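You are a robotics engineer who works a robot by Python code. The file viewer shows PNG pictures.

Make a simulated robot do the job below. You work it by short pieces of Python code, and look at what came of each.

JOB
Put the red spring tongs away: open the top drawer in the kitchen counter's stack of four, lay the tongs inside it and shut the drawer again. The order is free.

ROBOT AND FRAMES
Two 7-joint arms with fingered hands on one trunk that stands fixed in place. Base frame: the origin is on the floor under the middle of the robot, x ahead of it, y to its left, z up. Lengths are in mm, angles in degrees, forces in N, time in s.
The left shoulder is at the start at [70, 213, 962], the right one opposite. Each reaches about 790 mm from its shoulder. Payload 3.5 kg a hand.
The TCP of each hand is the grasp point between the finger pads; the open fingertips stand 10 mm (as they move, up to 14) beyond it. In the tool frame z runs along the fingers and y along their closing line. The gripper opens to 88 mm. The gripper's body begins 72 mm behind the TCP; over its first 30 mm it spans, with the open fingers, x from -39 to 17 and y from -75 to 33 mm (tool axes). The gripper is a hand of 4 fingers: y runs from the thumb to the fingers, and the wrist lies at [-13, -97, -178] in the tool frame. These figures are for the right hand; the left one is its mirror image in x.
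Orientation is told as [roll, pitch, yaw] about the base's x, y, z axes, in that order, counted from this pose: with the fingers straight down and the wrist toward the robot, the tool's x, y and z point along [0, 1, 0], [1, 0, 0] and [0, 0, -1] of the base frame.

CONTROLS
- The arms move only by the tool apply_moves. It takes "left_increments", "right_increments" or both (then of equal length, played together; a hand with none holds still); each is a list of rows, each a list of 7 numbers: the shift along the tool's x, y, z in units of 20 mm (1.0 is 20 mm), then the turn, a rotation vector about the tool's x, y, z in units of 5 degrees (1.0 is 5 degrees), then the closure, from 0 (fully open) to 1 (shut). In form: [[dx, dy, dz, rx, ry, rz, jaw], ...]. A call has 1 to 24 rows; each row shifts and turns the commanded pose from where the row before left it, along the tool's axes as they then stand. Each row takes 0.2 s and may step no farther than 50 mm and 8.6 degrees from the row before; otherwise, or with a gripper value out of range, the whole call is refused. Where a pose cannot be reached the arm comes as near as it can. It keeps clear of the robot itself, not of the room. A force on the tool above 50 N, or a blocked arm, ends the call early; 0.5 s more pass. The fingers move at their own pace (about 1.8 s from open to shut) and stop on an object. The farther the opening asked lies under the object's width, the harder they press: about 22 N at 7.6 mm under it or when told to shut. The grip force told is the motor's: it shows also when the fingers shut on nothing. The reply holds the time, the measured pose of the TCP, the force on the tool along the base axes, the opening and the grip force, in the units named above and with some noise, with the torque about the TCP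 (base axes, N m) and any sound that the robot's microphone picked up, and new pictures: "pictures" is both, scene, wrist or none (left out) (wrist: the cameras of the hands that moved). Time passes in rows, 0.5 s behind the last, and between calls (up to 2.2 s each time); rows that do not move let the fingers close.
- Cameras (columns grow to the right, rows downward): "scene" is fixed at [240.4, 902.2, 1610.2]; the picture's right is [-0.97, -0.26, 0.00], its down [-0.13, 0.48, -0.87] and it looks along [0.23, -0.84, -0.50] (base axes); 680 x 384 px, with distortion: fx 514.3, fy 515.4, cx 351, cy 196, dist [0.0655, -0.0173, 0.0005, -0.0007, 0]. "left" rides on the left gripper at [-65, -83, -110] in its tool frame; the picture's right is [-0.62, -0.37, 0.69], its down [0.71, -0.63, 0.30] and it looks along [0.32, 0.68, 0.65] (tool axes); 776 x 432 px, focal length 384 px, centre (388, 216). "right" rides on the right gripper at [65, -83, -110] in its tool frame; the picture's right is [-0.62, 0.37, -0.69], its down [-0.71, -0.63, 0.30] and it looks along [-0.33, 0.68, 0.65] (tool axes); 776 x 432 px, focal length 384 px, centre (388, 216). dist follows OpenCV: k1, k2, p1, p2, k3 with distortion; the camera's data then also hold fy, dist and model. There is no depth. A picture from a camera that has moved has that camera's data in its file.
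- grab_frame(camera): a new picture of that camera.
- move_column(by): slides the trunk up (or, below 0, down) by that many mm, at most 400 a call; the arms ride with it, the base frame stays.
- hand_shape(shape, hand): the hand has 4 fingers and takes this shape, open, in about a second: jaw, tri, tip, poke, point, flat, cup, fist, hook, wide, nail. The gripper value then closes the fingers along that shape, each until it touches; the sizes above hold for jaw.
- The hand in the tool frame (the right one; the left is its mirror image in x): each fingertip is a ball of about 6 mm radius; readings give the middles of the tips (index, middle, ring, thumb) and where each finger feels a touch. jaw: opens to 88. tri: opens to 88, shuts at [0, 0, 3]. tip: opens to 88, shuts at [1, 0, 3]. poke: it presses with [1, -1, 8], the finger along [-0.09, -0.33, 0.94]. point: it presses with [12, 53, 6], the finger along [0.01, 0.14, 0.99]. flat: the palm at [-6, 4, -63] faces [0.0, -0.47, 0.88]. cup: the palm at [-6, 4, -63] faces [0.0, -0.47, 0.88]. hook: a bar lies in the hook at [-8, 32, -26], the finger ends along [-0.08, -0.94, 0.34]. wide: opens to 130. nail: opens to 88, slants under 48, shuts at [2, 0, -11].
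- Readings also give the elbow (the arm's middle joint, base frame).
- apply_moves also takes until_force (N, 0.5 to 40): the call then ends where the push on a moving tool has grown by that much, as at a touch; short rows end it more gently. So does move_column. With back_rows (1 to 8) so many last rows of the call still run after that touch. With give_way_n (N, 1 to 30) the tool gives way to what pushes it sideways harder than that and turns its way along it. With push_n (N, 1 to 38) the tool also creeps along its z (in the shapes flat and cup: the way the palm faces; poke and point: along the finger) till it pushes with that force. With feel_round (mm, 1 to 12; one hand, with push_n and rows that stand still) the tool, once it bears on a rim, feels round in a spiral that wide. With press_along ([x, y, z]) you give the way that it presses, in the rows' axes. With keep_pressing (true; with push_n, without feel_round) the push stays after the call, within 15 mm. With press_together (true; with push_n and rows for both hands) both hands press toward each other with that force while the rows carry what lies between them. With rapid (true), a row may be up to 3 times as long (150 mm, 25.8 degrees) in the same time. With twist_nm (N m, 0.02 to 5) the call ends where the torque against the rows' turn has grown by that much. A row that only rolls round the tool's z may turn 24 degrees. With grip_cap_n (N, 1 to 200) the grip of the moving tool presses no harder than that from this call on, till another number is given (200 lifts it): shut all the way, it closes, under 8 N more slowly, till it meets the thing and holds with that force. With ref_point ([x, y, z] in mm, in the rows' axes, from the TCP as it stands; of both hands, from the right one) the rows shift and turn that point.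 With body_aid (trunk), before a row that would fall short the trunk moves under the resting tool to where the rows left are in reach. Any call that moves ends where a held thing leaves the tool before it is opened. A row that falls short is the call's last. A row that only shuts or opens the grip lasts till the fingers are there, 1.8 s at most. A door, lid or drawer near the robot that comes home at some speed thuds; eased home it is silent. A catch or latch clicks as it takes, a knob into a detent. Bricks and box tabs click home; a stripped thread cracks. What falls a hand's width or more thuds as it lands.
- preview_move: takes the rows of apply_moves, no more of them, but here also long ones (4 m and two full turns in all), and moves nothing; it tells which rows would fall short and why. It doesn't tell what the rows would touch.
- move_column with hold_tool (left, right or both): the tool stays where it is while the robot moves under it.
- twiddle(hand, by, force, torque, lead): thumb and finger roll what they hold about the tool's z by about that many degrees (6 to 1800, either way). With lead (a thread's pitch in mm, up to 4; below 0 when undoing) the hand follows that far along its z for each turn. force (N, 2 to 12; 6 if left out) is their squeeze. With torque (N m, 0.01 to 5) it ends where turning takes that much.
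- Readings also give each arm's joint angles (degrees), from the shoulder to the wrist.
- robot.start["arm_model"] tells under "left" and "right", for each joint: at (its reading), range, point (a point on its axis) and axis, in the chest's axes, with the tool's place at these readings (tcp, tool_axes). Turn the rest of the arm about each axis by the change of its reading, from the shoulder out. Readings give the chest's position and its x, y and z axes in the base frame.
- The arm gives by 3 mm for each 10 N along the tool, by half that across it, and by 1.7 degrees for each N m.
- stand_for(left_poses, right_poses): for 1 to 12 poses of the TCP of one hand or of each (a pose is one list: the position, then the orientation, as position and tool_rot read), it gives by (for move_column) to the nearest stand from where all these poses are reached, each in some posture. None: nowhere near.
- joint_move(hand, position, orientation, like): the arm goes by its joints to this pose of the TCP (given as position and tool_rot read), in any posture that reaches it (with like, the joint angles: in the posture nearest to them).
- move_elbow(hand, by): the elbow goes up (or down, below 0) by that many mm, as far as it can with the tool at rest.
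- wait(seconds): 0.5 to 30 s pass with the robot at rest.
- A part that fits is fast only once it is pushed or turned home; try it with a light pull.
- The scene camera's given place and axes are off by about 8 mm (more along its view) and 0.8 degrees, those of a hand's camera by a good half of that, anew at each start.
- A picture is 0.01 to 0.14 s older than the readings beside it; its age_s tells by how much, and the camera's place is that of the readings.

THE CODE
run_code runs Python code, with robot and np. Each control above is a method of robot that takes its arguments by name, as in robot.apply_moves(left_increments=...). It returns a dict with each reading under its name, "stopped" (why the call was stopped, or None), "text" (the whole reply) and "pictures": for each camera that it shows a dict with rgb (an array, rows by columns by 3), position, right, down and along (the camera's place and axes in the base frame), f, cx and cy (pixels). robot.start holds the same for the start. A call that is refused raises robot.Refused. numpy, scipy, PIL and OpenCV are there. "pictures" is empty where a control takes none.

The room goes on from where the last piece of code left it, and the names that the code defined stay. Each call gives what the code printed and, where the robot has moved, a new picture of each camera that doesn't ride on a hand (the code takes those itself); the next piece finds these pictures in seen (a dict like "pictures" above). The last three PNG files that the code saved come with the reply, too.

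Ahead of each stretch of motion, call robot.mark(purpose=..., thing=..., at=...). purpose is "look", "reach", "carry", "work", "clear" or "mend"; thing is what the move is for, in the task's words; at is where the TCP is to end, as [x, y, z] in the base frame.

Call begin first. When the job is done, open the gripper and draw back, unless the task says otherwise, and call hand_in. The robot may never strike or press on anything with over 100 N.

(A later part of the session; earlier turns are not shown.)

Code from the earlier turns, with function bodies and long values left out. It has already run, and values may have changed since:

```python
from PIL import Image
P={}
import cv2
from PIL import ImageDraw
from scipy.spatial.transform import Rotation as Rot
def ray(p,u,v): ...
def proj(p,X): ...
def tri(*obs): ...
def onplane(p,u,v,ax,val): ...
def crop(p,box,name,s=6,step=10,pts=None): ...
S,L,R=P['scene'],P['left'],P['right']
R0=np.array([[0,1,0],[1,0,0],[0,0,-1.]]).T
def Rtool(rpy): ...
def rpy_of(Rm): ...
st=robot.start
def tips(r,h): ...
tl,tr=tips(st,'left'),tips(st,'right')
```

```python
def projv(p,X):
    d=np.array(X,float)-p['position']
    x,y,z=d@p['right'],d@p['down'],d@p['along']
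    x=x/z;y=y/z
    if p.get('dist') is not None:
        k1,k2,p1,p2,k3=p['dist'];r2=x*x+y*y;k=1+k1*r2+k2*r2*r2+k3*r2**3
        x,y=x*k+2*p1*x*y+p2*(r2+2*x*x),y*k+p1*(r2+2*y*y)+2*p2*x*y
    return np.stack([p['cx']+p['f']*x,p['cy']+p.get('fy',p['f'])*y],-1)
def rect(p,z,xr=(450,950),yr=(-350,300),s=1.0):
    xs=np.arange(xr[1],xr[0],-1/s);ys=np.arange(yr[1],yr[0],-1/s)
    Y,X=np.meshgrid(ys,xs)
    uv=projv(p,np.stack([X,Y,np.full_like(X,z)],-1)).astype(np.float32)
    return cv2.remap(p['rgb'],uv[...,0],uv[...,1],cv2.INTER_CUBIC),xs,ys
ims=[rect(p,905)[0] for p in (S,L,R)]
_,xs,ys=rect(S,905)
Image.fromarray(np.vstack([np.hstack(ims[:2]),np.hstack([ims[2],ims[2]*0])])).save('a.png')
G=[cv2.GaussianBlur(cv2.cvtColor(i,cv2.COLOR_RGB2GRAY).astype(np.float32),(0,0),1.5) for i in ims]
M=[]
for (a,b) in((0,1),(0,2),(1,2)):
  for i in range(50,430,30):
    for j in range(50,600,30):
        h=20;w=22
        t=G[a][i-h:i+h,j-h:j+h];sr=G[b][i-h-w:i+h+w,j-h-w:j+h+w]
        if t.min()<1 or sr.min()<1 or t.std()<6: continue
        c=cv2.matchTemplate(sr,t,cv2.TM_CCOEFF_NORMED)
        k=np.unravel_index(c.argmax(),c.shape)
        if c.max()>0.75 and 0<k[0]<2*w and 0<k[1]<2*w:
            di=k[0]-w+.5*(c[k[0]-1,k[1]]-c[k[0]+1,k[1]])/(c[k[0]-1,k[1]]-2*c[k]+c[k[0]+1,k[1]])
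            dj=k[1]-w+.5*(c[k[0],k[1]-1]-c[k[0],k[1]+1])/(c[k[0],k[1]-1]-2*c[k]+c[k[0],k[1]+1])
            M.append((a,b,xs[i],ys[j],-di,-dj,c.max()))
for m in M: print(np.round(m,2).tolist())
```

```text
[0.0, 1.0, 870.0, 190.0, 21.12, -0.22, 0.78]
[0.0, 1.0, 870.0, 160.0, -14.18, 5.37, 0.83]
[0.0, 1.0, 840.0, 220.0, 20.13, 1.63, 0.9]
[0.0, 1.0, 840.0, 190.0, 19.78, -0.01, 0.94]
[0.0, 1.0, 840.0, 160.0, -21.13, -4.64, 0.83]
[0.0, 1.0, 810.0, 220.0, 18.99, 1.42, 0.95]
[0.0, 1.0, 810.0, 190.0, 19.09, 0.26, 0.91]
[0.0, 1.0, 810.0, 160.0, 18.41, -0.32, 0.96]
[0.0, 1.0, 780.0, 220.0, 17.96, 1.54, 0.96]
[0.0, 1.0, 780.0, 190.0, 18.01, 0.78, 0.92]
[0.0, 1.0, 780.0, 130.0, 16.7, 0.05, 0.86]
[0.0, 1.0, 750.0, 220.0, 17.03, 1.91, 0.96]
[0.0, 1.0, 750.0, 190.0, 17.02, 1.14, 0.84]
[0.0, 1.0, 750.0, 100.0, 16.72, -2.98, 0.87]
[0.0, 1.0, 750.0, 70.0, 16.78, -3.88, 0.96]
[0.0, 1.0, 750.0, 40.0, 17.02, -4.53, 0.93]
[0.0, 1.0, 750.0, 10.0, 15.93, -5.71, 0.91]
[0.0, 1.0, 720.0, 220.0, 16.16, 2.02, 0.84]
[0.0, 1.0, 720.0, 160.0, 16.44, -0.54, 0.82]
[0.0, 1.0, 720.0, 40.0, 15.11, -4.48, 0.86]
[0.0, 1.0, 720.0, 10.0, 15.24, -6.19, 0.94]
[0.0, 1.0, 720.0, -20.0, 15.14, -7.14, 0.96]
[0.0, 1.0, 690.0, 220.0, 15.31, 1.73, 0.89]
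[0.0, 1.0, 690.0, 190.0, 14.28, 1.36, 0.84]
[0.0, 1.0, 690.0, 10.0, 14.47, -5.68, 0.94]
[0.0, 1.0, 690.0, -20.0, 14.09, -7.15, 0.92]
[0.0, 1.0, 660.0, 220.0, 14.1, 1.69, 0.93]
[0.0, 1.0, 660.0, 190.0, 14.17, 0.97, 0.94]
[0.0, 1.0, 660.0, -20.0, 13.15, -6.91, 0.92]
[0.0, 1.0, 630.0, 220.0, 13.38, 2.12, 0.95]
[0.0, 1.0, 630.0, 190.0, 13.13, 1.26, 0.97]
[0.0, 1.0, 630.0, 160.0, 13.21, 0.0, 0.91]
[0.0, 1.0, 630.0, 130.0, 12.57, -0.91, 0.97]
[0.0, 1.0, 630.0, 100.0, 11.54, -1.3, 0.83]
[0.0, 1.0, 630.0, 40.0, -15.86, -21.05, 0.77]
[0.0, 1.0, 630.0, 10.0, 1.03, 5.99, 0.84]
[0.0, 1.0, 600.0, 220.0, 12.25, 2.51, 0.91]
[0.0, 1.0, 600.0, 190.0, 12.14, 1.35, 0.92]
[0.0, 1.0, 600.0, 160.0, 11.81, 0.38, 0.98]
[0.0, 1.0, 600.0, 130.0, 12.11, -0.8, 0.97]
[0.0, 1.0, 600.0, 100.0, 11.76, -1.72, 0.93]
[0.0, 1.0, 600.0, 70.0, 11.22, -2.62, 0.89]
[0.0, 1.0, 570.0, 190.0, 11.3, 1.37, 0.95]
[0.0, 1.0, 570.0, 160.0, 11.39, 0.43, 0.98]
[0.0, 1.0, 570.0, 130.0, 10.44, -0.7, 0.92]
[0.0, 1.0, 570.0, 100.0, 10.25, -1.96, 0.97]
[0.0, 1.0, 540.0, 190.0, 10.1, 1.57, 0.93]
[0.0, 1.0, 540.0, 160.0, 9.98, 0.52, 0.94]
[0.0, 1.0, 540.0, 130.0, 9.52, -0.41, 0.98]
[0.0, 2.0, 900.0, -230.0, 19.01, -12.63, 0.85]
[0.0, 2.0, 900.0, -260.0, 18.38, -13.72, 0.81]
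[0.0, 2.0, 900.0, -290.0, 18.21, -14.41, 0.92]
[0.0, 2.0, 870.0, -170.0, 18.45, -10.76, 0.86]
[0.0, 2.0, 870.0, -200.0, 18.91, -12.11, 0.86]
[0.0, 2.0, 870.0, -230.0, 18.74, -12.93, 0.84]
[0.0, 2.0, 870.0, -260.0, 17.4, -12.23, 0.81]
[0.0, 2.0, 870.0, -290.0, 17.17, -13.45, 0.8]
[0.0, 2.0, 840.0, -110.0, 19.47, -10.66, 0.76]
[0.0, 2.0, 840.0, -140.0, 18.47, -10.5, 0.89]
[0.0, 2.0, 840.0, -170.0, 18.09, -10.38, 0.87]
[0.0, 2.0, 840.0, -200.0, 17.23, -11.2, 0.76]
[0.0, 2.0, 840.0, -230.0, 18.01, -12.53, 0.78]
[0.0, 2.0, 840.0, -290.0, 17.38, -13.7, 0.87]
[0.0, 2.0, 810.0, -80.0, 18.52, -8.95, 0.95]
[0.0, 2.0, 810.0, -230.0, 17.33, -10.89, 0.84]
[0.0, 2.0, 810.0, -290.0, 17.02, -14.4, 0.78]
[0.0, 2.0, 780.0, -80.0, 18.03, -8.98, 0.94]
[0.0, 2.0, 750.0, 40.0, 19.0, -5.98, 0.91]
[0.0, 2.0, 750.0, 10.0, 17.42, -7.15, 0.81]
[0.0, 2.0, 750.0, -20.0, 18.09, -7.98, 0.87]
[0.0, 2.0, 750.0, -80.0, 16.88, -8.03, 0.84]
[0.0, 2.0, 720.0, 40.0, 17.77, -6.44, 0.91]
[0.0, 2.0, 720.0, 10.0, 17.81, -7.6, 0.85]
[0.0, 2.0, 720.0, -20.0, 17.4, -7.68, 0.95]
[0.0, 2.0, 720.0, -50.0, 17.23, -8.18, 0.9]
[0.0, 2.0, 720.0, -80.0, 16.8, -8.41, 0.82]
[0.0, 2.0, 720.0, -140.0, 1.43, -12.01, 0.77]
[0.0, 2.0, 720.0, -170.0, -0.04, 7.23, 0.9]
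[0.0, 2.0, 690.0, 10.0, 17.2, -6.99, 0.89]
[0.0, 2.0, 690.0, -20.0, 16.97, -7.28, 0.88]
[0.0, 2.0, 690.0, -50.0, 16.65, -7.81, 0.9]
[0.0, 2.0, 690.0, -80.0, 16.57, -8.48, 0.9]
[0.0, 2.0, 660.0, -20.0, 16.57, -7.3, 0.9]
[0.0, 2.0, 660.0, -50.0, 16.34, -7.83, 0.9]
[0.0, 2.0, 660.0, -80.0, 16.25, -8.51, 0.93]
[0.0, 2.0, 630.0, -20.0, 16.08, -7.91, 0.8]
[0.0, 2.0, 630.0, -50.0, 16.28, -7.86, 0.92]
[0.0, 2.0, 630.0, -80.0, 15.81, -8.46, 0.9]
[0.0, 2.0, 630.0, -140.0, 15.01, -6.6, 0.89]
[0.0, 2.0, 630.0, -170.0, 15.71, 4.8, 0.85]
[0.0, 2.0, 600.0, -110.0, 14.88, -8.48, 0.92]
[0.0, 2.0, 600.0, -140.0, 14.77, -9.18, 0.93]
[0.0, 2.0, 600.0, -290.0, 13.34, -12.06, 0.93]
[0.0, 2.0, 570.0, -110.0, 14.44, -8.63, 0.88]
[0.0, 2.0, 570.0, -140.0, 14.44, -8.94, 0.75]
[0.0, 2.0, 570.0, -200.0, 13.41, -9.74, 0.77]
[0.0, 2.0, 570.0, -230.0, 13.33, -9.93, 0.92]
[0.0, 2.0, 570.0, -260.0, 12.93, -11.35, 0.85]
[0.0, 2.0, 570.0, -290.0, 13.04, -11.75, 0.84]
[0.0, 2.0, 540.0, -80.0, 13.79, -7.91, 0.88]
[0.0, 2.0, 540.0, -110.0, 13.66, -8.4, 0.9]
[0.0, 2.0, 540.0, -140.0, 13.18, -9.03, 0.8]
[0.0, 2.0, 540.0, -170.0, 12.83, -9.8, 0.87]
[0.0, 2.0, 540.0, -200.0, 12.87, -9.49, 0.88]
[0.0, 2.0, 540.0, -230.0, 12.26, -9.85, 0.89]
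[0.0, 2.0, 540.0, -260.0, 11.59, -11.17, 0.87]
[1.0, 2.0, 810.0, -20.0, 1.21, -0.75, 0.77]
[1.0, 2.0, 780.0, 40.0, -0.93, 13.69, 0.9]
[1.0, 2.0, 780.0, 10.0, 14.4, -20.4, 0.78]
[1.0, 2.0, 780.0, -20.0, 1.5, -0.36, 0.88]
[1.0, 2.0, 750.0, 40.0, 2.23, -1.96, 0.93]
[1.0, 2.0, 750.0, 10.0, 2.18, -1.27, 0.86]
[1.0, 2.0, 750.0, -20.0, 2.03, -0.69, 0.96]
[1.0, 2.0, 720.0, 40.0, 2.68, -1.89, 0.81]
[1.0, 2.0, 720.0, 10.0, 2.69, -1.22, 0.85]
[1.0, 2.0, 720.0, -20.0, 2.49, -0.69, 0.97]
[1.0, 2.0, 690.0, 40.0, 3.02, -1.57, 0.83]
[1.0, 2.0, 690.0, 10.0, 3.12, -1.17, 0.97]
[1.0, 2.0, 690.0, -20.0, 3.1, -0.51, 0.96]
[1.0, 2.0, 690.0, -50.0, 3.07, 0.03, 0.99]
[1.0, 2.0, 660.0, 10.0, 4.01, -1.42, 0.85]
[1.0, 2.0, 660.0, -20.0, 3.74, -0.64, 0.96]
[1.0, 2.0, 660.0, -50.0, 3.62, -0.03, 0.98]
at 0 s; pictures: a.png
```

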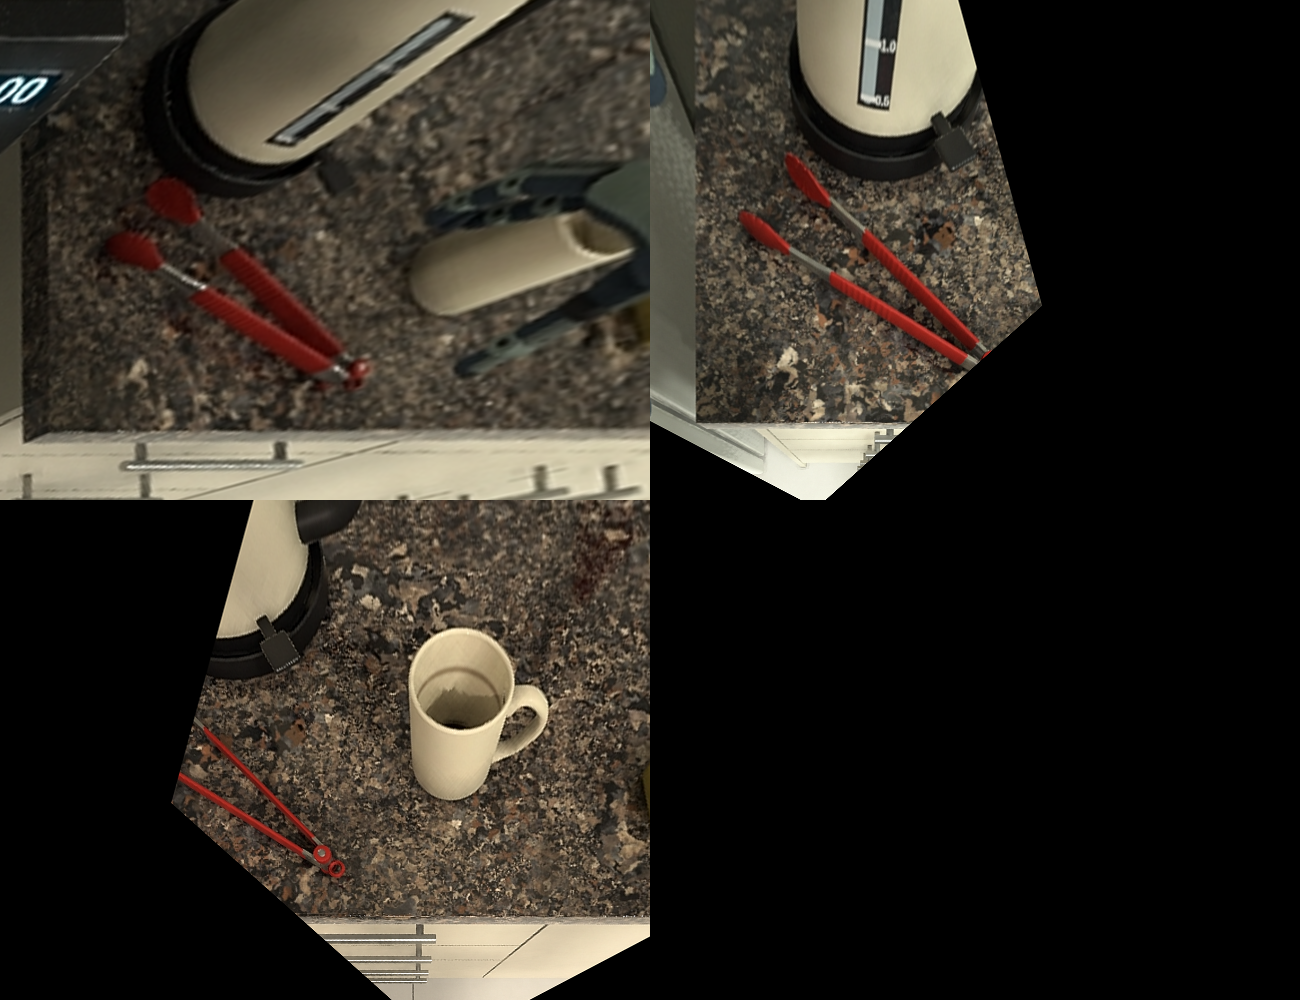

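```python
from scipy.optimize import least_squares
cams=[S,L,R]
def corr(p,c):
    # c: 3 shift, 3 rot (deg) in the camera's own axes
    A=np.array([p['right'],p['down'],p['along']]).T
    U,_,Vt=np.linalg.svd(A);A=U@Vt
    B=A@Rot.from_rotvec(np.radians(c[3:6])).as_matrix()
    q=dict(p);q['position']=np.array(p['position'])+A@c[:3];q['right'],q['down'],q['along']=B.T
    return q
MM=[]
for a,b,x,y,dx,dy,c in M:
    if c<0.85: continue
    if a==0 and dx<8: continue
    if a==0 and b==2 and dy>-5: continue
    if a==1 and abs(dy)>4: continue
    MM.append((a,b,projv(cams[a],[x,y,905]),projv(cams[b],[x+dx,y+dy,905])))
known=[(0,tl[3],(331,214.3),1.0),(0,tl[2],(271,212.7),1.0),(0,tl[0],(277.5,207),1.5),(0,tr[3],(390.7,107.5),1.5),(0,tr[0],(349,102.5),2),
 (1,tl[0],(362.5,201),1.5),(1,tl[1],(345.5,223),1.5),(1,tl[2],(322,240),1.5),(1,tl[3],(465,424),4),
 (2,tr[0],(422,212.5),1.5),(2,tr[1],(437.5,233.5),1.5),(2,tr[2],(458.5,249.5),1.5),(2,tr[3],(334,424),4)]
free=[[(0,318,238),(2,94,155.5)],[(0,350,260),(2,119.5,304.5)],[(0,350,304),(2,94,321)],[(0,350,343.5),(2,76.5,331.5)],[(0,327.7,312),(1,748,275)],
 [(0,218.5,295),(1,447,210)],[(0,204.5,278),(1,450,155)],[(0,240,232),(1,552,35),(2,208,47)]]
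def pl(p,uv,z):
    o,d=ray(p,*uv);return o+d*(z-o[2])/d[2]
def tri0(obs):
    A=np.zeros((3,3));b=np.zeros(3)
    for p,u,v in obs:
        o,d=ray(p,u,v);Mx=np.eye(3)-np.outer(d,d);A+=Mx;b+=Mx@o
    return np.linalg.solve(A,b)
def res(x,wk=1):
    C=[corr(cams[i],x[6*i:6*i+6]) for i in range(3)];z=x[18]
    r=[]
    r+=list(x[0:3]/np.array([4,4,7]))+list(x[3:6]/0.5)
    for i in(1,2): r+=list(x[6*i:6*i+3]/3)+list(x[6*i+3:6*i+6]/0.3)
    for a,b,ua,ub in MM: r+=list((pl(C[a],ua,z)-pl(C[b],ub,z))[:2]/1.0)
    for i,X,uv,s in known: r+=list(wk*(projv(C[i],X)-uv)/s/1.5)
    for ob in free:
        X=tri0([(C[i],u,v) for i,u,v in ob])
        for i,u,v in ob: r+=list((projv(C[i],X)-(u,v))/1.0)
    return np.array(r)
for wk in (0,1):
    x0=np.zeros(19);x0[18]=905
    sol=least_squares(res,x0,loss='soft_l1',args=(wk,))
    print(sol.x.round(2),sol.cost, np.sqrt(np.diag(np.linalg.inv(sol.jac.T@sol.jac))).round(2)[-1])
    CS,CL,CR=[sol.x[6*i:6*i+6] for i in range(3)];ZC=sol.x[18]
    S2,L2,R2=corr(S,CS),corr(L,CL),corr(R,CR)
    for i,X,uv,s in known: print(i,(projv([S2,L2,R2][i],X)-uv).round(1),end=';')
    print()
    print('corner top',tri((S2,298.5,336.5),(L2,531,403)))
    print('pivot',tri((S2,318,238),(R2,94,155.5)))
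    print('ring',tri((S2,323,240),(R2,93,177)))
    print('near grip end hinge',tri((S2,314,244.5),(L2,752,109),(R2,78,139.5)))
    print('far grip end hinge',tri((S2,309.5,241.5),(L2,746,88),(R2,101,141)))
    print('near grip end tip',tri((S2,261,273),(L2,538,182)))
    print('far grip end tip',tri((S2,250,262),(L2,537,134),(R2,103.5,10)))
    print('near tip',tri((S2,218.5,295),(L2,447,210)))
    print('far tip',tri((S2,204.5,278),(L2,450,155)))
    print('handle1 right end',tri((S2,350,260),(R2,119.5,304.5)))
    print('handle2 right end',tri((S2,350,304),(R2,94,321)))
    print('handle3 right end',tri((S2,350,343.5),(R2,76.5,331.5)))
    print('handle1 left end',tri((S2,327.7,312),(L2,748,275)))
    print('handle1 right post base',tri((S2,338.5,263),(R2,117.5,281)))
    print('handle2 left post base',tri((S2,316.5,350),(L2,740,268)))
```

```text
[-7.5700e+00 -5.9200e+00 -1.7400e+00  1.4000e-01  1.3000e-01 -5.0000e-02
  4.3700e+00 -8.5000e-01  1.3100e+00 -1.8000e-01  1.0000e-02 -1.5000e-01
 -2.1400e+00  1.2000e-01 -5.5200e+00  6.0000e-02 -1.3000e-01 -4.1000e-01
  9.1113e+02] 17.18271215630135 4.65
0 [-1.7  2.3];0 [-0.7  2. ];0 [-0.1  1.1];0 [-1.   3.8];0 [-1.9  5.5];1 [0.3 2.7];1 [0.1 0.5];1 [0.5 1.8];1 [-7.3 -0.6];2 [-9.8 -5.5];2 [-9.9 -5.3];2 [-9.9 -5.7];2 [-14.6 -18.4];
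corner top (array([525. , 247.1, 910.6]), [0.5, 0.5])
pivot (array([575.8, -25.9, 940.9]), [0.0, 0.0])
ring (array([567. , -37.4, 928.8]), [0.8, 0.8])
near grip end hinge (array([579.7,  -7.2, 934.7]), [0.2, 0.3, 0.1])
far grip end hinge (array([593.4, -17. , 934. ]), [0.3, 0.5, 0.5])
near grip end tip (array([656.3, 116.2, 932.2]), [0.7, 0.7])
far grip end tip (array([695.4,  85.7, 931.7]), [1.1, 1.0, 0.7])
near tip (array([711.4, 199.7, 930.6]), [1.6, 1.6])
far tip (array([764.7, 158.4, 930. ]), [1.1, 1.1])
handle1 right end (array([ 529.3, -137.2,  806.5]), [0.2, 0.2])
handle2 right end (array([ 529.4, -137.7,  657.4]), [0.0, 0.0])
handle3 right end (array([ 529.5, -137.2,  510.6]), [0.4, 0.4])
handle1 left end (array([528.9,  60.9, 804.6]), [0.7, 0.7])
handle1 right post base (array([ 550.5, -116.9,  806. ]), [4.1, 4.1])
handle2 left post base (array([565.2,  44.1, 659.1]), [0.2, 0.2])
[-1.0810e+01 -2.8100e+00  2.6500e+00  1.2000e-01  1.7000e-01 -2.0000e-02
  3.9900e+00  9.0000e-02  5.4200e+00 -2.5000e-01  2.0000e-02 -6.0000e-02
 -6.7300e+00 -2.5400e+00 -2.8100e+00  7.0000e-02 -1.1000e-01 -3.5000e-01
  9.0964e+02] 21.091736495967517 1.93
0 [-0.3  0.5];0 [0.4 0.1];0 [ 1.  -0.7];0 [0.2 1.9];0 [-0.9  3.6];1 [ 0.4 -0.1];1 [-0.1 -1.7];1 [-0.2  0.1];1 [-3.1  3.3];2 [-0.2  0. ];2 [-0.3  0.3];2 [-0.1  0. ];2 [-1.5 -5.4];
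corner top (array([526.7, 249.3, 909.2]), [0.5, 0.5])
pivot (array([577. , -22.4, 939.2]), [0.1, 0.1])
ring (array([568.3, -33.9, 927.1]), [0.8, 0.8])
near grip end hinge (array([580.9,  -3.9, 933.1]), [0.2, 0.4, 0.2])
far grip end hinge (array([594.5, -13.7, 932.4]), [0.4, 0.6, 0.6])
near grip end tip (array([657.2, 118.8, 930.5]), [0.7, 0.7])
far grip end tip (array([696.1,  88.5, 930.1]), [1.1, 1.0, 0.7])
near tip (array([712.1, 201.9, 929.1]), [1.6, 1.6])
far tip (array([765.1, 160.8, 928.4]), [1.1, 1.1])
handle1 right end (array([ 530.6, -132.9,  805.6]), [0.1, 0.1])
handle2 right end (array([ 530.8, -133.4,  657.3]), [0.1, 0.1])
handle3 right end (array([ 531. , -132.8,  511.3]), [0.7, 0.7])
handle1 left end (array([530.3,  64. , 803.7]), [0.6, 0.6])
handle1 right post base (array([ 551.8, -112.8,  805. ]), [4.0, 4.0])
handle2 left post base (array([566.2,  47.5, 659.1]), [0.0, 0.0])
at 0 s; pictures: none, as the robot has not moved
```

```python
print('right gap',onplane(R2,225,365,0,566),onplane(R2,128,375.5,0,566))
print('drawer gaps R',onplane(R2,188,367.5,0,566),onplane(R2,162,370.5,0,566))
print('left gap',onplane(L2,606,361,0,566),onplane(L2,628,364,0,566),onplane(L2,654,369,0,566),onplane(S2,283.5,345,0,566),onplane(S2,287,383,0,566))
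print('counter lower corner',onplane(S2,299,347.5,1,249.3))
print('cup', onplane(R2,250,203,2,910), onplane(R2,293,168,2,1000))
for X in ([70,213,962],[70,-213,962],[100,0,800],[100,100,800],[100,100,1000],[0,0,962]): print(X,projv(S2,X).round())
for th in (60,75,90):
  for d in (200,250,300):
    r=robot.stand_for(right_poses=[[532,-45,805,0,-th,0],[532-d/2,-45,805,0,-th,0],[532-d,-45,805,0,-th,0]])
    print(th,d,r['text'] if isinstance(r,dict) else r)
```

```text
right gap [ 566.  -292.2  738.6] [ 566.  -290.8  199.7]
drawer gaps R [ 566.  -288.2  600.2] [ 566.  -287.8  463.2]
left gap [566.  228.9 678.3] [566.  227.4 584.2] [566.  228.5 424.8] [566.  231.6 859.5] [566.  229.5 751.6]
counter lower corner [526.5 249.3 881.2]
cup [ 671.5 -143.4  910. ] [ 680.1 -140.6 1000. ]
[70, 213, 962] [565. 352.]
[70, -213, 962] [549. 218.]
[100, 0, 800] [526. 330.]
[100, 100, 800] [528. 366.]
[100, 100, 1000] [546. 287.]
[0, 0, 962] [594. 279.]
60 200 by: None
60 250 by: None
60 300 by: None
75 200 by: None
75 250 by: None
75 300 by: None
90 200 by: -500.0
90 250 by: None
90 300 by: None
at 0 s; pictures: scene
```

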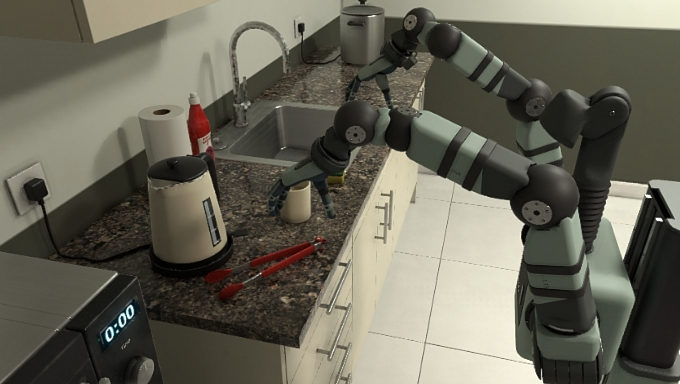

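```python
AM=robot.start['arm_model']
def fk(h,q,chest_z=961.7):
    m=AM[h];T=np.eye(4);pts=[]
    for i in range(7):
        a=np.array(m['axis'][i]);a=a/np.linalg.norm(a);p=np.array(m['point'][i])
        pts.append(T[:3,:3]@p+T[:3,3])
        Rm=Rot.from_rotvec(a*np.radians(q[i]-m['at'][i])).as_matrix()
        E=np.eye(4);E[:3,:3]=Rm;E[:3,3]=p-Rm@p
        T=T@E
    off=np.array([2.3,1.2,chest_z])
    C=np.array(st['chest axes']).T
    return C@(T[:3,:3]@np.array(m['tcp'])+T[:3,3])+off, C@T[:3,:3]@np.array(m['tool_axes']).T, np.array(pts)@C.T+off
for h in('left','right'):
    p,Rm,pts=fk(h,st[h+'_joint angles']);print(p,rpy_of(Rm));print(pts.round())
print(fk('right',[0,0,0,2,0,0,0])[2].round(),fk('right',[0,0,0,2,0,0,0])[:2])
print(fk('right',[0,0,0,90,0,0,0])[2].round(),fk('right',[0,0,0,90,0,0,0])[:2])
for x in (532,450,400,350,300,260):
    out=[]
    for th in (0,20,40,60,75,90):
        r=robot.stand_for(right_poses=[[x,-60,805,0,-th,0]])
        out.append((th,r['by']))
    print(x,out)
```

```text
[ 530.83006237  176.47386267 1139.1061636 ] [ 0.03401654 -0.08722391 -0.0425954 ]
[[  70.  147.  962.]
 [  70.  214.  962.]
 [  87.  218. 1049.]
 [ 154.  219. 1246.]
 [ 363.  174. 1309.]
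 [ 434.  189. 1317.]
 [ 467.  189. 1273.]]
[ 495.85721941 -181.31002409 1207.42047911] [ 0.03443369 -0.16324047 -0.07111333]
[[  70. -144.  962.]
 [  70. -212.  962.]
 [  89. -210. 1048.]
 [ 160. -199. 1244.]
 [ 341. -154. 1366.]
 [ 398. -194. 1385.]
 [ 432. -194. 1341.]]
[[  70. -144.  962.]
 [  70. -212.  962.]
 [  70. -212.  873.]
 [  41. -212.  667.]
 [  62. -212.  444.]
 [  60. -212.  372.]
 [  58. -212.  317.]] (array([  23.09302958, -199.14523028,  172.71663645]), array([[ 6.03071551e-05,  7.77212857e-01, -6.29265907e-01],
       [ 1.00000031e+00, -3.31568747e-05,  6.11921360e-05],
       [ 2.66343942e-05, -6.29266111e-01, -7.77213092e-01]]))
[[  70. -144.  962.]
 [  70. -212.  962.]
 [  70. -212.  873.]
 [  41. -212.  667.]
 [-181. -212.  638.]
 [-253. -212.  638.]
 [-308. -212.  638.]] (array([-453.3725977 , -199.16893153,  667.47196133]), array([[-1.89608488e-05, -6.01758436e-01, -7.98700697e-01],
       [ 1.00000031e+00, -5.34212485e-05,  1.64543052e-05],
       [-4.83551585e-05, -7.98700475e-01,  6.01758233e-01]]))
532 [(0, 0.0), (20, 0.0), (40, 0.0), (60, 0.0), (75, -100.0), (90, 0.0)]
450 [(0, 0.0), (20, 0.0), (40, 0.0), (60, -300.0), (75, -300.0), (90, 0.0)]
400 [(0, 0.0), (20, -100.0), (40, 200.0), (60, None), (75, -400.0), (90, -400.0)]
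350 [(0, -100.0), (20, -200.0), (40, None), (60, None), (75, None), (90, 100.0)]
300 [(0, -200.0), (20, -200.0), (40, None), (60, None), (75, None), (90, 0.0)]
260 [(0, -200.0), (20, 300.0), (40, None), (60, None), (75, None), (90, 0.0)]
at 0 s; pictures: scene
```

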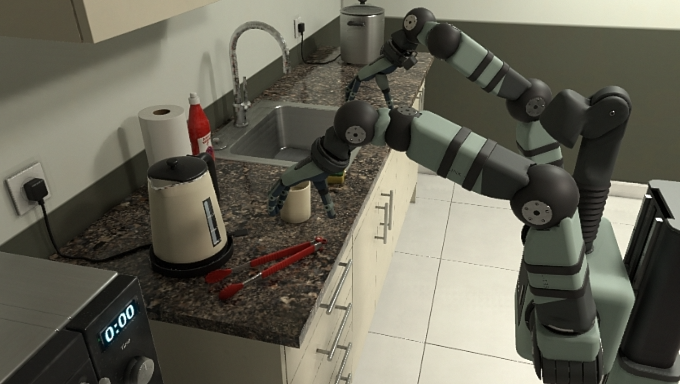

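```python
from scipy.spatial.transform import Slerp
def orth(Rm):
    U,_,Vt=np.linalg.svd(Rm);return U@Vt
def rows_from(poses,p0,Rm0):
    # poses: list of (p,R,jaw) -> rows
    rows=[];p=np.array(p0,float);Rm=Rm0
    for q,Rq,j in poses:
        d=Rm.T@(np.array(q,float)-p)/20
        w=np.degrees(Rot.from_matrix(Rm.T@Rq).as_rotvec())/5
        rows.append([*map(float,d),*map(float,w),float(j)]);p=np.array(q,float);Rm=Rq
    return rows
cur={h:(np.array(st[h+'_position']),Rtool(st[h+'_tool_rot'])) for h in('left','right')}
def prev(h,wps,dz=0):
    poses=[(np.array(w[:3],float)-[0,0,dz],Rtool(w[3:6]),0) for w in wps]
    r=robot.preview_move(**{h+'_increments':rows_from(poses,*cur[h])})
    return r
r=prev('right',[[450,-100,950,0,-30,0],[480,-60,820,0,-60,0],[532,-60,805,0,-60,0],[490,-60,805,0,-50,0],[450,-60,805,0,-35,0],[400,-60,805,0,-20,0],[350,-60,805,0,-5,0],[300,-60,805,0,0,0]])
print(r)
for dz in(-300,-200,-100,100,200,300):
    r=prev('right',[[450,-100,950,0,-30,0],[480,-60,820,0,-60,0],[532,-60,805,0,-60,0],[490,-60,805,0,-50,0],[450,-60,805,0,-35,0],[400,-60,805,0,-20,0],[350,-60,805,0,-5,0],[300,-60,805,0,0,0]],dz)
    print(dz,r['text'])
```

```text
{'stopped': None, 'text': 'right hand would fall short: row 2, 3, 4, 5, 6, 7, 8 (row 2: joint 4, 5 at its end (1 is at the shoulder); short by 116.0 mm and 25.0 degrees; the last pose is in reach with the trunk moved by -150.0 mm; with body_aid the robot looks for a place from which the rows are in reach)\nright fingertips at the last pose, as now bent (base frame): [[348.0, -54.0, 804.0], [349.0, -68.0, 803.0], [349.0, -82.0, 806.0], [249.0, -59.0, 804.0]]', 'right hand would fall short': 'row 2, 3, 4, 5, 6, 7, 8 (row 2: joint 4, 5 at its end (1 is at the shoulder); short by 116.0 mm and 25.0 degrees; the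 last pose is in reach with the trunk moved by -150.0 mm; with body_aid the robot looks for a place from which the rows are in reach)', 'right fingertips at the last pose, as now bent (base frame)': [[348.0, -54.0, 804.0], [349.0, -68.0, 803.0], [349.0, -82.0, 806.0], [249.0, -59.0, 804.0]], 'pictures': {}}
-300 right hand would fall short: row 7, 8 (row 7: joint 1, 5 at its end (1 is at the shoulder); short by 16.0 mm and 4.0 degrees; the last pose is in reach with the trunk moved by 100.0 mm; with body_aid the robot looks for a place from which the rows are in reach)
right fingertips at the last pose, as now bent (base frame): [[348.0, -55.0, 1104.0], [349.0, -69.0, 1103.0], [349.0, -83.0, 1106.0], [249.0, -59.0, 1104.0]]
-200 every row is in reach
right fingertips at the last pose, as now bent (base frame): [[348.0, -54.0, 1004.0], [349.0, -68.0, 1003.0], [349.0, -82.0, 1006.0], [249.0, -59.0, 1004.0]]
-100 right hand would fall short: row 2, 3, 4, 8 (row 2: the arm would meet the robot's body; short by 39.0 mm and 9.0 degrees; the last pose is in reach with the trunk moved by -50.0 mm; with body_aid the robot looks for a place from which the rows are in reach)
right fingertips at the last pose, as now bent (base frame): [[348.0, -54.0, 904.0], [349.0, -68.0, 903.0], [349.0, -82.0, 906.0], [249.0, -59.0, 904.0]]
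100 right hand would fall short: row 1, 2, 3, 4, 5, 6, 7, 8 (row 1: joint 4 at its end (1 is at the shoulder); short by 30.0 mm and 3.0 degrees; the last pose is in reach with the trunk moved by 100.0 mm; with body_aid the robot looks for a place from which the rows are in reach)
right fingertips at the last pose, as now bent (base frame): [[349.0, -54.0, 704.0], [350.0, -68.0, 703.0], [349.0, -82.0, 706.0], [250.0, -59.0, 704.0]]
200 right hand would fall short: row 1, 2, 3, 4, 5, 6, 7, 8 (row 1: the arm would meet the robot's body; short by 20.0 mm and 1.0 degrees; another posture of the arm reaches the last pose; with body_aid the robot looks for a place from which the rows are in reach)
right fingertips at the last pose, as now bent (base frame): [[349.0, -54.0, 604.0], [350.0, -68.0, 603.0], [350.0, -82.0, 606.0], [250.0, -59.0, 604.0]]
300 right hand would fall short: row 1, 2, 3, 4, 5, 6, 7, 8 (row 1: the arm would meet the robot's body; short by 69.0 mm and 4.0 degrees; another posture of the arm reaches the last pose; with body_aid the robot looks for a place from which the rows are in reach)
right fingertips at the last pose, as now bent (base frame): [[349.0, -54.0, 504.0], [350.0, -68.0, 503.0], [350.0, -82.0, 506.0], [250.0, -59.0, 504.0]]
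at 0 s; pictures: scene
```

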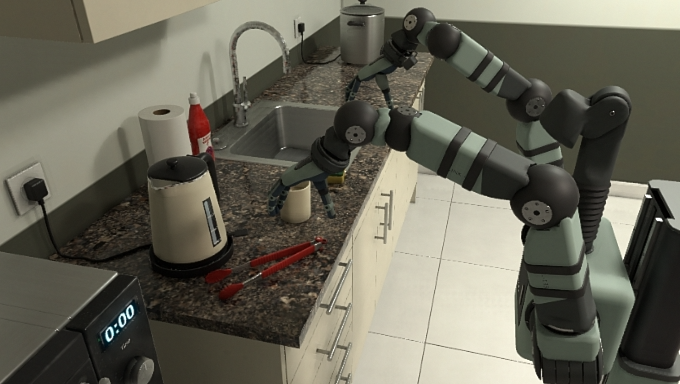

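```python
def Runder(th,phi=0):
    # tool z is th deg from straight down toward +x; thumb on top
    return Rtool([0,-th,0])@Rot.from_euler('z',180,degrees=True).as_matrix()@Rot.from_euler('y',phi,degrees=True).as_matrix()
def ik(h,p,Rm,q0,cz,w=0.02):
    rg=np.array(AM[h]['range'])
    mid=rg.mean(1);half=(rg[:,1]-rg[:,0])/2
    def f(q):
        P_,R_,_=fk(h,q,cz)
        return np.r_[P_-p,np.degrees(Rot.from_matrix(orth(R_)@Rm.T).as_rotvec())*3,w*(q-np.array(q0)),0.7*((q-mid)/half)**5]
    s=least_squares(f,np.clip(q0,rg[:,0]+.1,rg[:,1]-.1),bounds=(rg[:,0],rg[:,1]))
    return s.x,np.linalg.norm(s.fun[:6])
qr0=np.array(st['right_joint angles']);ql0=np.array(st['left_joint angles'])
for dz in(0,-100,-150,-200):
    print('dz',dz)
    q=qr0.copy();q[6]+=180
    for x in(535,450,360,280):
        q,e=ik('right',np.array([x,-60,805]),Runder(70),q,961.7+dz)
        print(' R',x,q.round(),round(e,1),fk('right',q,961.7+dz)[2][[3,4,5]].round().tolist())
    q=ql0.copy()
    for p,rp in(([635,50,920],[0,0,-38]),([460,30,980],[0,0,0]),([460,30,775],[0,0,0])):
        q,e=ik('left',np.array(p),Rtool(rp),q,961.7+dz)
        print(' L',p,q.round(),round(e,1),fk('left',q,961.7+dz)[2][[3,4,5]].round().tolist())
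```

```text
dz 0
 R 535 [104.  20.  88. 105.  84.  18. 172.] 14.3 [[350.0, -283.0, 1028.0], [396.0, -64.0, 1031.0], [412.0, -59.0, 961.0]]
 R 450 [102.  30.  94. 125.  84.  13. 172.] 53.9 [[334.0, -333.0, 1020.0], [341.0, -110.0, 1036.0], [358.0, -99.0, 967.0]]
 R 360 [109.  43.  88. 144.  70.   9. 172.] 92.4 [[294.0, -390.0, 1038.0], [281.0, -167.0, 1027.0], [297.0, -145.0, 960.0]]
 R 280 [122.  41.  80. 144.  62. -11. 172.] 132.6 [[278.0, -383.0, 1086.0], [271.0, -162.0, 1051.0], [294.0, -138.0, 987.0]]
 L [635, 50, 920] [136.   3.  24.  67.   3. -38. -30.] 0.0 [[293.0, 215.0, 1157.0], [501.0, 142.0, 1120.0], [566.0, 120.0, 1098.0]]
 L [460, 30, 980] [168.   3.  46. 106.  40. -29.  10.] 0.0 [[152.0, 208.0, 1247.0], [298.0, 49.0, 1188.0], [363.0, 43.0, 1158.0]]
 L [460, 30, 775] [143.  -5.  42. 120.  39.   7.  24.] 0.0 [[262.0, 171.0, 1184.0], [326.0, 39.0, 1015.0], [363.0, 43.0, 953.0]]
dz -100
 R 535 [122.  17.  85. 101.  84.   0. 172.] 9.5 [[318.0, -271.0, 1013.0], [372.0, -54.0, 1024.0], [409.0, -53.0, 962.0]]
 R 450 [127.  24.  89. 116.  84. -11. 172.] 48.1 [[296.0, -304.0, 1030.0], [316.0, -82.0, 1039.0], [359.0, -76.0, 981.0]]
 R 360 [131.  29.  95. 127.  84. -25. 172.] 87.3 [[271.0, -331.0, 1044.0], [258.0, -108.0, 1054.0], [306.0, -95.0, 1002.0]]
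 R 280 [137.  31. 101. 134.  84. -41. 172.] 122.8 [[247.0, -340.0, 1062.0], [207.0, -120.0, 1070.0], [262.0, -101.0, 1027.0]]
 L [635, 50, 920] [139.   0.  25.  50.   5. -56. -29.] 0.0 [[285.0, 202.0, 1066.0], [496.0, 138.0, 1098.0], [566.0, 120.0, 1098.0]]
 L [460, 30, 980] [170.   2.  48.  87.  52. -45.  -5.] 0.0 [[140.0, 201.0, 1150.0], [292.0, 38.0, 1168.0], [363.0, 43.0, 1158.0]]
 L [460, 30, 775] [153.   5.  51. 116.  47.  -9.  16.] 0.0 [[221.0, 216.0, 1117.0], [312.0, 46.0, 1004.0], [363.0, 43.0, 953.0]]
dz -150
 R 535 [130.  15.  83.  98.  84.  -6. 172.] 1.7 [[296.0, -262.0, 998.0], [357.0, -47.0, 1014.0], [402.0, -48.0, 958.0]]
 R 450 [137.  20.  86. 110.  84. -20. 172.] 38.2 [[266.0, -287.0, 1021.0], [298.0, -66.0, 1031.0], [350.0, -63.0, 981.0]]
 R 360 [146.  23.  89. 119.  84. -36. 172.] 74.4 [[229.0, -300.0, 1046.0], [234.0, -76.0, 1048.0], [292.0, -69.0, 1007.0]]
 R 280 [158.  20.  91. 122.  84. -53. 172.] 104.6 [[179.0, -286.0, 1078.0], [169.0, -63.0, 1063.0], [235.0, -54.0, 1035.0]]
 L [635, 50, 920] [135.  -3.  25.  33.   5. -69. -27.] 0.0 [[295.0, 186.0, 1003.0], [497.0, 134.0, 1082.0], [566.0, 120.0, 1098.0]]
 L [460, 30, 980] [170.  -3.  47.  73.  59. -54. -17.] 0.0 [[140.0, 178.0, 1098.0], [293.0, 26.0, 1158.0], [363.0, 43.0, 1158.0]]
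 L [460, 30, 775] [156.   8.  55. 112.  52. -16.  11.] 0.0 [[206.0, 230.0, 1075.0], [306.0, 46.0, 996.0], [363.0, 43.0, 953.0]]
dz -200
 R 535 [147.  11.  67.  94.  70. -22. 172.] 0.1 [[241.0, -243.0, 1002.0], [342.0, -44.0, 999.0], [401.0, -47.0, 957.0]]
 R 450 [146.  17.  83. 105.  84. -26. 172.] 24.7 [[235.0, -272.0, 1001.0], [279.0, -53.0, 1017.0], [337.0, -54.0, 974.0]]
 R 360 [157.  19.  85. 113.  84. -43. 172.] 56.8 [[186.0, -278.0, 1026.0], [208.0, -56.0, 1031.0], [274.0, -55.0, 1000.0]]
 R 280 [170.  16.  86. 115.  84. -60. 172.] 80.9 [[123.0, -265.0, 1049.0], [136.0, -42.0, 1038.0], [207.0, -39.0, 1023.0]]
 L [635, 50, 920] [129.  -7.  23.  11.   0. -82. -22.] 9.8 [[312.0, 168.0, 927.0], [491.0, 136.0, 1056.0], [554.0, 122.0, 1090.0]]
 L [460, 30, 980] [170. -12.  35.  55.  59. -70. -25.] 0.0 [[143.0, 137.0, 1039.0], [299.0, 14.0, 1141.0], [363.0, 43.0, 1158.0]]
 L [460, 30, 775] [161.   7.  54. 106.  52. -25.   6.] 0.0 [[180.0, 228.0, 1037.0], [299.0, 46.0, 987.0], [363.0, 43.0, 953.0]]
at 0 s; pictures: none, as the robot has not moved
```

```python
for th in (60,75):
 for dz in(0,-100,-150):
    print('th',th,'dz',dz)
    q=np.array([150,5,40,100,40,0,-165.])
    for x in(535,450,360,280):
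        q,e=ik('right',np.array([x,-60,805]),Runder(th),q,961.7+dz)
        print(' R',x,q.round(),round(e,1),fk('right',q,961.7+dz)[2][[3,4,5]].round().tolist())
```

```text
th 60 dz 0
 R 535 [ 140.   -1.   38.  106.   34.  -14. -169.] 0.0 [[275.0, -187.0, 1174.0], [386.0, -51.0, 1035.0], [429.0, -47.0, 978.0]]
 R 450 [ 147.    1.   46.  125.   37.   -8. -156.] 0.0 [[246.0, -196.0, 1199.0], [308.0, -51.0, 1040.0], [344.0, -47.0, 978.0]]
 R 360 [ 152.    1.   59.  142.   43.   -5. -138.] 0.0 [[222.0, -193.0, 1216.0], [222.0, -52.0, 1042.0], [254.0, -47.0, 978.0]]
 R 280 [ 157.   -6.   74.  144.   43.  -17. -121.] 27.0 [[190.0, -152.0, 1226.0], [161.0, -23.0, 1046.0], [196.0, -12.0, 984.0]]
th 60 dz -100
 R 535 [ 152.    0.   40.  101.   35.  -30. -172.] 0.0 [[226.0, -195.0, 1113.0], [372.0, -53.0, 1021.0], [429.0, -47.0, 978.0]]
 R 450 [ 160.    7.   50.  120.   40.  -26. -162.] 0.0 [[189.0, -224.0, 1133.0], [291.0, -57.0, 1026.0], [344.0, -47.0, 978.0]]
 R 360 [ 162.   14.   68.  136.   49.  -27. -148.] 0.0 [[169.0, -256.0, 1138.0], [204.0, -65.0, 1026.0], [254.0, -47.0, 978.0]]
 R 280 [ 163.   15.   86.  144.   52.  -36. -131.] 6.8 [[156.0, -261.0, 1141.0], [132.0, -71.0, 1027.0], [180.0, -40.0, 982.0]]
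th 60 dz -150
 R 535 [ 159.   -2.   36.   97.   30.  -40. -172.] 0.0 [[197.0, -184.0, 1078.0], [365.0, -54.0, 1011.0], [429.0, -47.0, 978.0]]
 R 450 [ 167.    6.   48.  115.   38.  -36. -165.] 0.0 [[155.0, -223.0, 1095.0], [284.0, -59.0, 1015.0], [344.0, -47.0, 978.0]]
 R 360 [ 168.   16.   68.  130.   51.  -37. -154.] 0.0 [[141.0, -269.0, 1094.0], [196.0, -67.0, 1016.0], [254.0, -47.0, 978.0]]
 R 280 [ 165.   21.   91.  140.   58.  -44. -138.] 0.0 [[142.0, -290.0, 1089.0], [120.0, -81.0, 1011.0], [174.0, -47.0, 978.0]]
th 75 dz 0
 R 535 [ 139.   -3.   40.  115.   39.    8. -161.] 0.0 [[278.0, -177.0, 1171.0], [352.0, -44.0, 1007.0], [388.0, -47.0, 945.0]]
 R 450 [ 145.   -4.   50.  133.   47.   13. -144.] 0.0 [[254.0, -167.0, 1190.0], [270.0, -38.0, 1008.0], [303.0, -47.0, 945.0]]
 R 360 [ 151.  -12.   65.  144.   55.    6. -121.] 12.6 [[219.0, -124.0, 1202.0], [183.0, -22.0, 1007.0], [223.0, -31.0, 947.0]]
 R 280 [ 150.  -23.   87.  144.   67.  -12. -102.] 39.2 [[203.0, -70.0, 1186.0], [105.0, 8.0, 1000.0], [150.0, 11.0, 944.0]]
th 75 dz -100
 R 535 [ 152.    2.   44.  113.   41.   -8. -166.] 0.0 [[225.0, -202.0, 1114.0], [337.0, -50.0, 995.0], [388.0, -47.0, 945.0]]
 R 450 [ 158.    6.   56.  130.   49.   -6. -153.] 0.0 [[194.0, -220.0, 1131.0], [254.0, -51.0, 997.0], [303.0, -47.0, 945.0]]
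 R 360 [ 162.    8.   75.  144.   57.  -13. -135.] 2.5 [[168.0, -225.0, 1141.0], [163.0, -55.0, 995.0], [215.0, -45.0, 946.0]]
 R 280 [ 167.    3.   91.  144.   58.  -31. -121.] 27.6 [[136.0, -200.0, 1151.0], [98.0, -37.0, 1002.0], [151.0, -11.0, 960.0]]
th 75 dz -150
 R 535 [ 158.    4.   46.  109.   42.  -16. -170.] 0.0 [[201.0, -210.0, 1078.0], [330.0, -51.0, 987.0], [388.0, -47.0, 945.0]]
 R 450 [ 163.   10.   59.  125.   52.  -15. -159.] 0.0 [[171.0, -239.0, 1089.0], [246.0, -54.0, 989.0], [303.0, -47.0, 945.0]]
 R 360 [ 165.   15.   79.  140.   62.  -22. -143.] 0.0 [[152.0, -259.0, 1093.0], [155.0, -64.0, 984.0], [213.0, -47.0, 945.0]]
 R 280 [ 167.   13.   98.  144.   65.  -37. -128.] 10.9 [[131.0, -253.0, 1099.0], [83.0, -67.0, 984.0], [140.0, -35.0, 953.0]]
at 0 s; pictures: none, as the robot has not moved
```

```python
def prevR(h,poses,dz=0):
    ps=[(np.array(p,float)-[0,0,dz],Rm,0) for p,Rm in poses]
    r=robot.preview_move(**{h+'_increments':rows_from(ps,*cur[h])})
    return r.get(h+' hand would fall short','OK')[:120]
xs_=(535,480,430,380,350,320,300,280,260)
for dz in(-50,-100,-150):
  for th in (45,55,65):
    for y in(-35,-75):
        Ru=Runder(th)
        q,e=ik('right',np.array([480,y,820]),Ru,np.array([150,5,40,100,40,0,-165.]),961.7+dz)
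        mid=[fk('right',qr0+(q-qr0)*t,961.7+dz*t) for t in(.2,.4,.6,.8)]
        poses=[(m[0]+[0,0,dz*(1-t)],orth(m[1])) for m,t in zip(mid,(.2,.4,.6,.8))]+[([480,y,820],Ru)]+[([x,y,805],Ru) for x in xs_]
        print(dz,th,y,prevR('right',poses,dz))
```

```text
-50 45 -35 OK
-50 45 -75 row 13, 14 (row 13: joint 4 at its end (1 is at the shoulder); short by 8.0 mm and 0.0 degrees; the last pose is in reac
-50 55 -35 row 14 (row 14: joint 4 at its end (1 is at the shoulder); short by 20.0 mm and 0.0 degrees; the last pose is in reach w
-50 55 -75 row 11, 12, 13, 14 (row 11: joint 1, 4 at its end (1 is at the shoulder); short by 7.0 mm and 0.0 degrees; the last pose
-50 65 -35 row 11, 12, 13, 14 (row 11: the arm would meet the robot's body; short by 12.0 mm and 0.0 degrees; no clear posture reac
-50 65 -75 row 10, 11, 12, 13, 14 (row 10: joint 4 at its end (1 is at the shoulder); short by 12.0 mm and 0.0 degrees; the last po
-100 45 -35 OK
-100 45 -75 OK
-100 55 -35 OK
-100 55 -75 row 13, 14 (row 13: joint 4 at its end (1 is at the shoulder); short by 11.0 mm and 0.0 degrees; the last pose is in rea
-100 65 -35 row 14 (row 14: joint 4 at its end (1 is at the shoulder); short by 19.0 mm and 0.0 degrees; no clear posture reaches th
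-100 65 -75 row 11, 12, 13, 14 (row 11: joint 1, 4 at its end (1 is at the shoulder); short by 17.0 mm and 0.0 degrees; the last pos
-150 45 -35 OK
-150 45 -75 OK
-150 55 -35 OK
-150 55 -75 OK
-150 65 -35 row 14 (row 14: the arm would meet the robot's body; short by 21.0 mm and 0.0 degrees; no clear posture reaches the last
-150 65 -75 row 14 (row 14: joint 4 at its end (1 is at the shoulder); short by 21.0 mm and 0.0 degrees; the last pose is in reach w
at 0 s; pictures: scene
```

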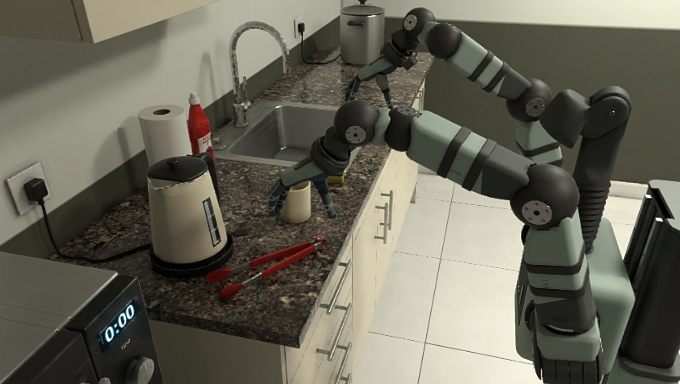

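```python
def upd(r):
    global last
    last=r
    for h in('left','right'):
        if h+'_position' in r: cur[h]=(np.array(r[h+'_position']),Rtool(r[h+'_tool_rot']))
    return r
def show(r,hs=('left','right')):
    print('t',r['time_s'],'stopped',r['stopped'],'chest',r.get('chest position'))
    for h in hs:
        print(h,{k[len(h)+1:]:v for k,v in r.items() if k.startswith(h+'_')})
    for k,v in r.items():
        if not k.startswith(('left_','right_','chest','trunk')) and k not in('text','pictures','time_s','stopped'): print(k,v)
robot.mark(purpose='reach',thing='handle of the top drawer',at=[534,-38,803])
r=upd(robot.move_column(by=-100));show(r)
def bez(Ps,t):
    Ps=[np.array(p,float) for p in Ps]
    while len(Ps)>1: Ps=[a*(1-t)+b*t for a,b in zip(Ps[:-1],Ps[1:])]
    return Ps[0]
RU=Runder(60)
p0,Rs=cur['right']
rv=Rot.from_matrix(RU@Rs.T).as_rotvec()
ang=np.linalg.norm(rv);ax=rv/ang
if ax@np.array([0.5,0,-0.866])>0: ax=-ax;ang=2*np.pi-ang
print(ax,np.degrees(ang))
BAR=np.array([530.5,-35,805.])
PRE=BAR-RU[:,2]*55
wts=np.array([.45,.8]+[1]*19+[.9,.7,.35]);ts=np.cumsum(wts)/wts.sum()
poses=[(bez([p0,[440,-110,1020],[425,-35,865],PRE],t),Rot.from_rotvec(ax*ang*t).as_matrix()@Rs,0.55*min(1,t*1.5)) for t in ts]
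rowsA=rows_from(poses,p0,Rs)
A=np.array(rowsA);print(np.linalg.norm(A[:,:3],axis=1).max()*20,np.linalg.norm(A[:,3:6],axis=1).max()*5)
print(robot.preview_move(right_increments=rowsA)['text'])
ext=rows_from(poses[1::2]+[(np.array([x,-35,803]),RU,1) for x in(535,480,430,380,340,300,280,260)],p0,Rs)
print(robot.preview_move(right_increments=ext)['text'])
```

```text
t 1.8 stopped None chest [3.3, 1.2, 863.8]
left {'position': [533.2, 175.5, 1037.6], 'tool_rot': [0.0, 0.1, 0.0], 'ft_force': [-0.2, 0.1, 0.4], 'torque': [0.04, 0.02, 0.02], 'width': 87.6, 'grasp_force': 0.1, 'shape': 'jaw', 'fingertips': [[-5.0, 48.5, 2.1], [9.1, 50.0, 3.0], [23.4, 50.0, -0.8], [0.3, -50.9, 0.8]], 'joint angles': [169.0, 2.4, 14.1, 71.1, 24.4, -59.7, -13.6], 'elbow': [155.0, 218.2, 1149.3]}
right {'position': [497.7, -181.8, 1106.6], 'tool_rot': [-0.2, 0.0, 0.0], 'ft_force': [-0.3, 0.8, 0.2], 'torque': [0.0, -0.03, 0.0], 'width': 87.6, 'grasp_force': 0.0, 'shape': 'jaw', 'fingertips': [[5.2, 48.7, 1.7], [-9.7, 49.8, 3.6], [-22.9, 50.2, -0.3], [0.2, -49.4, 1.9]], 'joint angles': [167.8, -0.8, 16.3, 52.5, 48.2, -74.0, -35.7], 'elbow': [165.1, -200.7, 1144.9]}
[-0.49999943  0.0015115   0.86602441] 179.9000000380772
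18.00802040704675 8.103603605318812
every row is in reach
right fingertips at the last pose, as now bent (base frame): [[460.0, -40.0, 790.0], [461.0, -26.0, 788.0], [458.0, -12.0, 790.0], [509.0, -35.0, 876.0]]
every row is in reach
right fingertips at the last pose, as now bent (base frame): [[238.0, -39.0, 760.0], [238.0, -25.0, 758.0], [235.0, -11.0, 760.0], [286.0, -34.0, 846.0]]
at 2 s; pictures: scene
```

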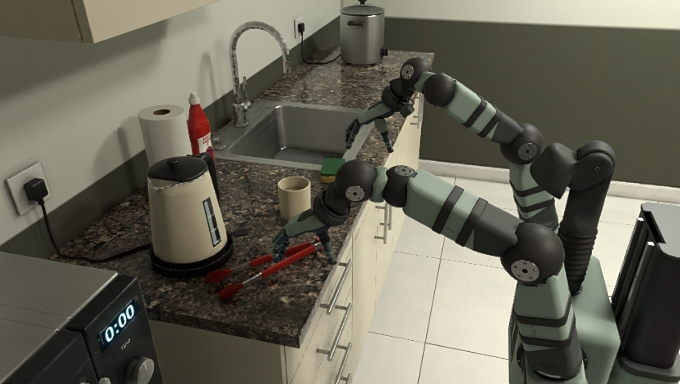

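```python
Lb=robot.grab_frame(camera='left')['pictures']['left'];Rb=robot.grab_frame(camera='right')['pictures']['right']
r=upd(robot.apply_moves(right_increments=rowsA,pictures='wrist'));show(r,['right'])
Rc=robot.grab_frame(camera='right')['pictures']['right']
Rc2=corr(Rc,CR)
crop(Rc2,(0,0,776,432),'a.png',s=2,step=20,pts=[[530.5,y,805] for y in range(-133,65,22)]+list(tips(r,'right'))+[[526.5,y,881] for y in range(-133,65,22)])
```

```text
t 7.7 stopped None chest [2.3, 0.0, 859.7]
right {'position': [482.2, -33.5, 834.0], 'tool_rot': [0.0, 59.9, 180.0], 'ft_force': [-0.5, 0.3, -0.7], 'torque': [-0.01, 0.01, 0.02], 'width': 40.2, 'grasp_force': 0.1, 'shape': 'jaw', 'fingertips': [[4.9, 26.1, 3.0], [-8.5, 25.2, 3.1], [-22.9, 25.6, -0.7], [0.7, -26.1, 2.4]], 'joint angles': [156.2, 3.6, 53.2, 106.8, 46.2, -32.4, -168.2], 'elbow': [203.1, -206.0, 1123.9]}
right joints allow a turn about the tool's z of [130.0, -20.0]
at 8 s; pictures: scene, a.png
```

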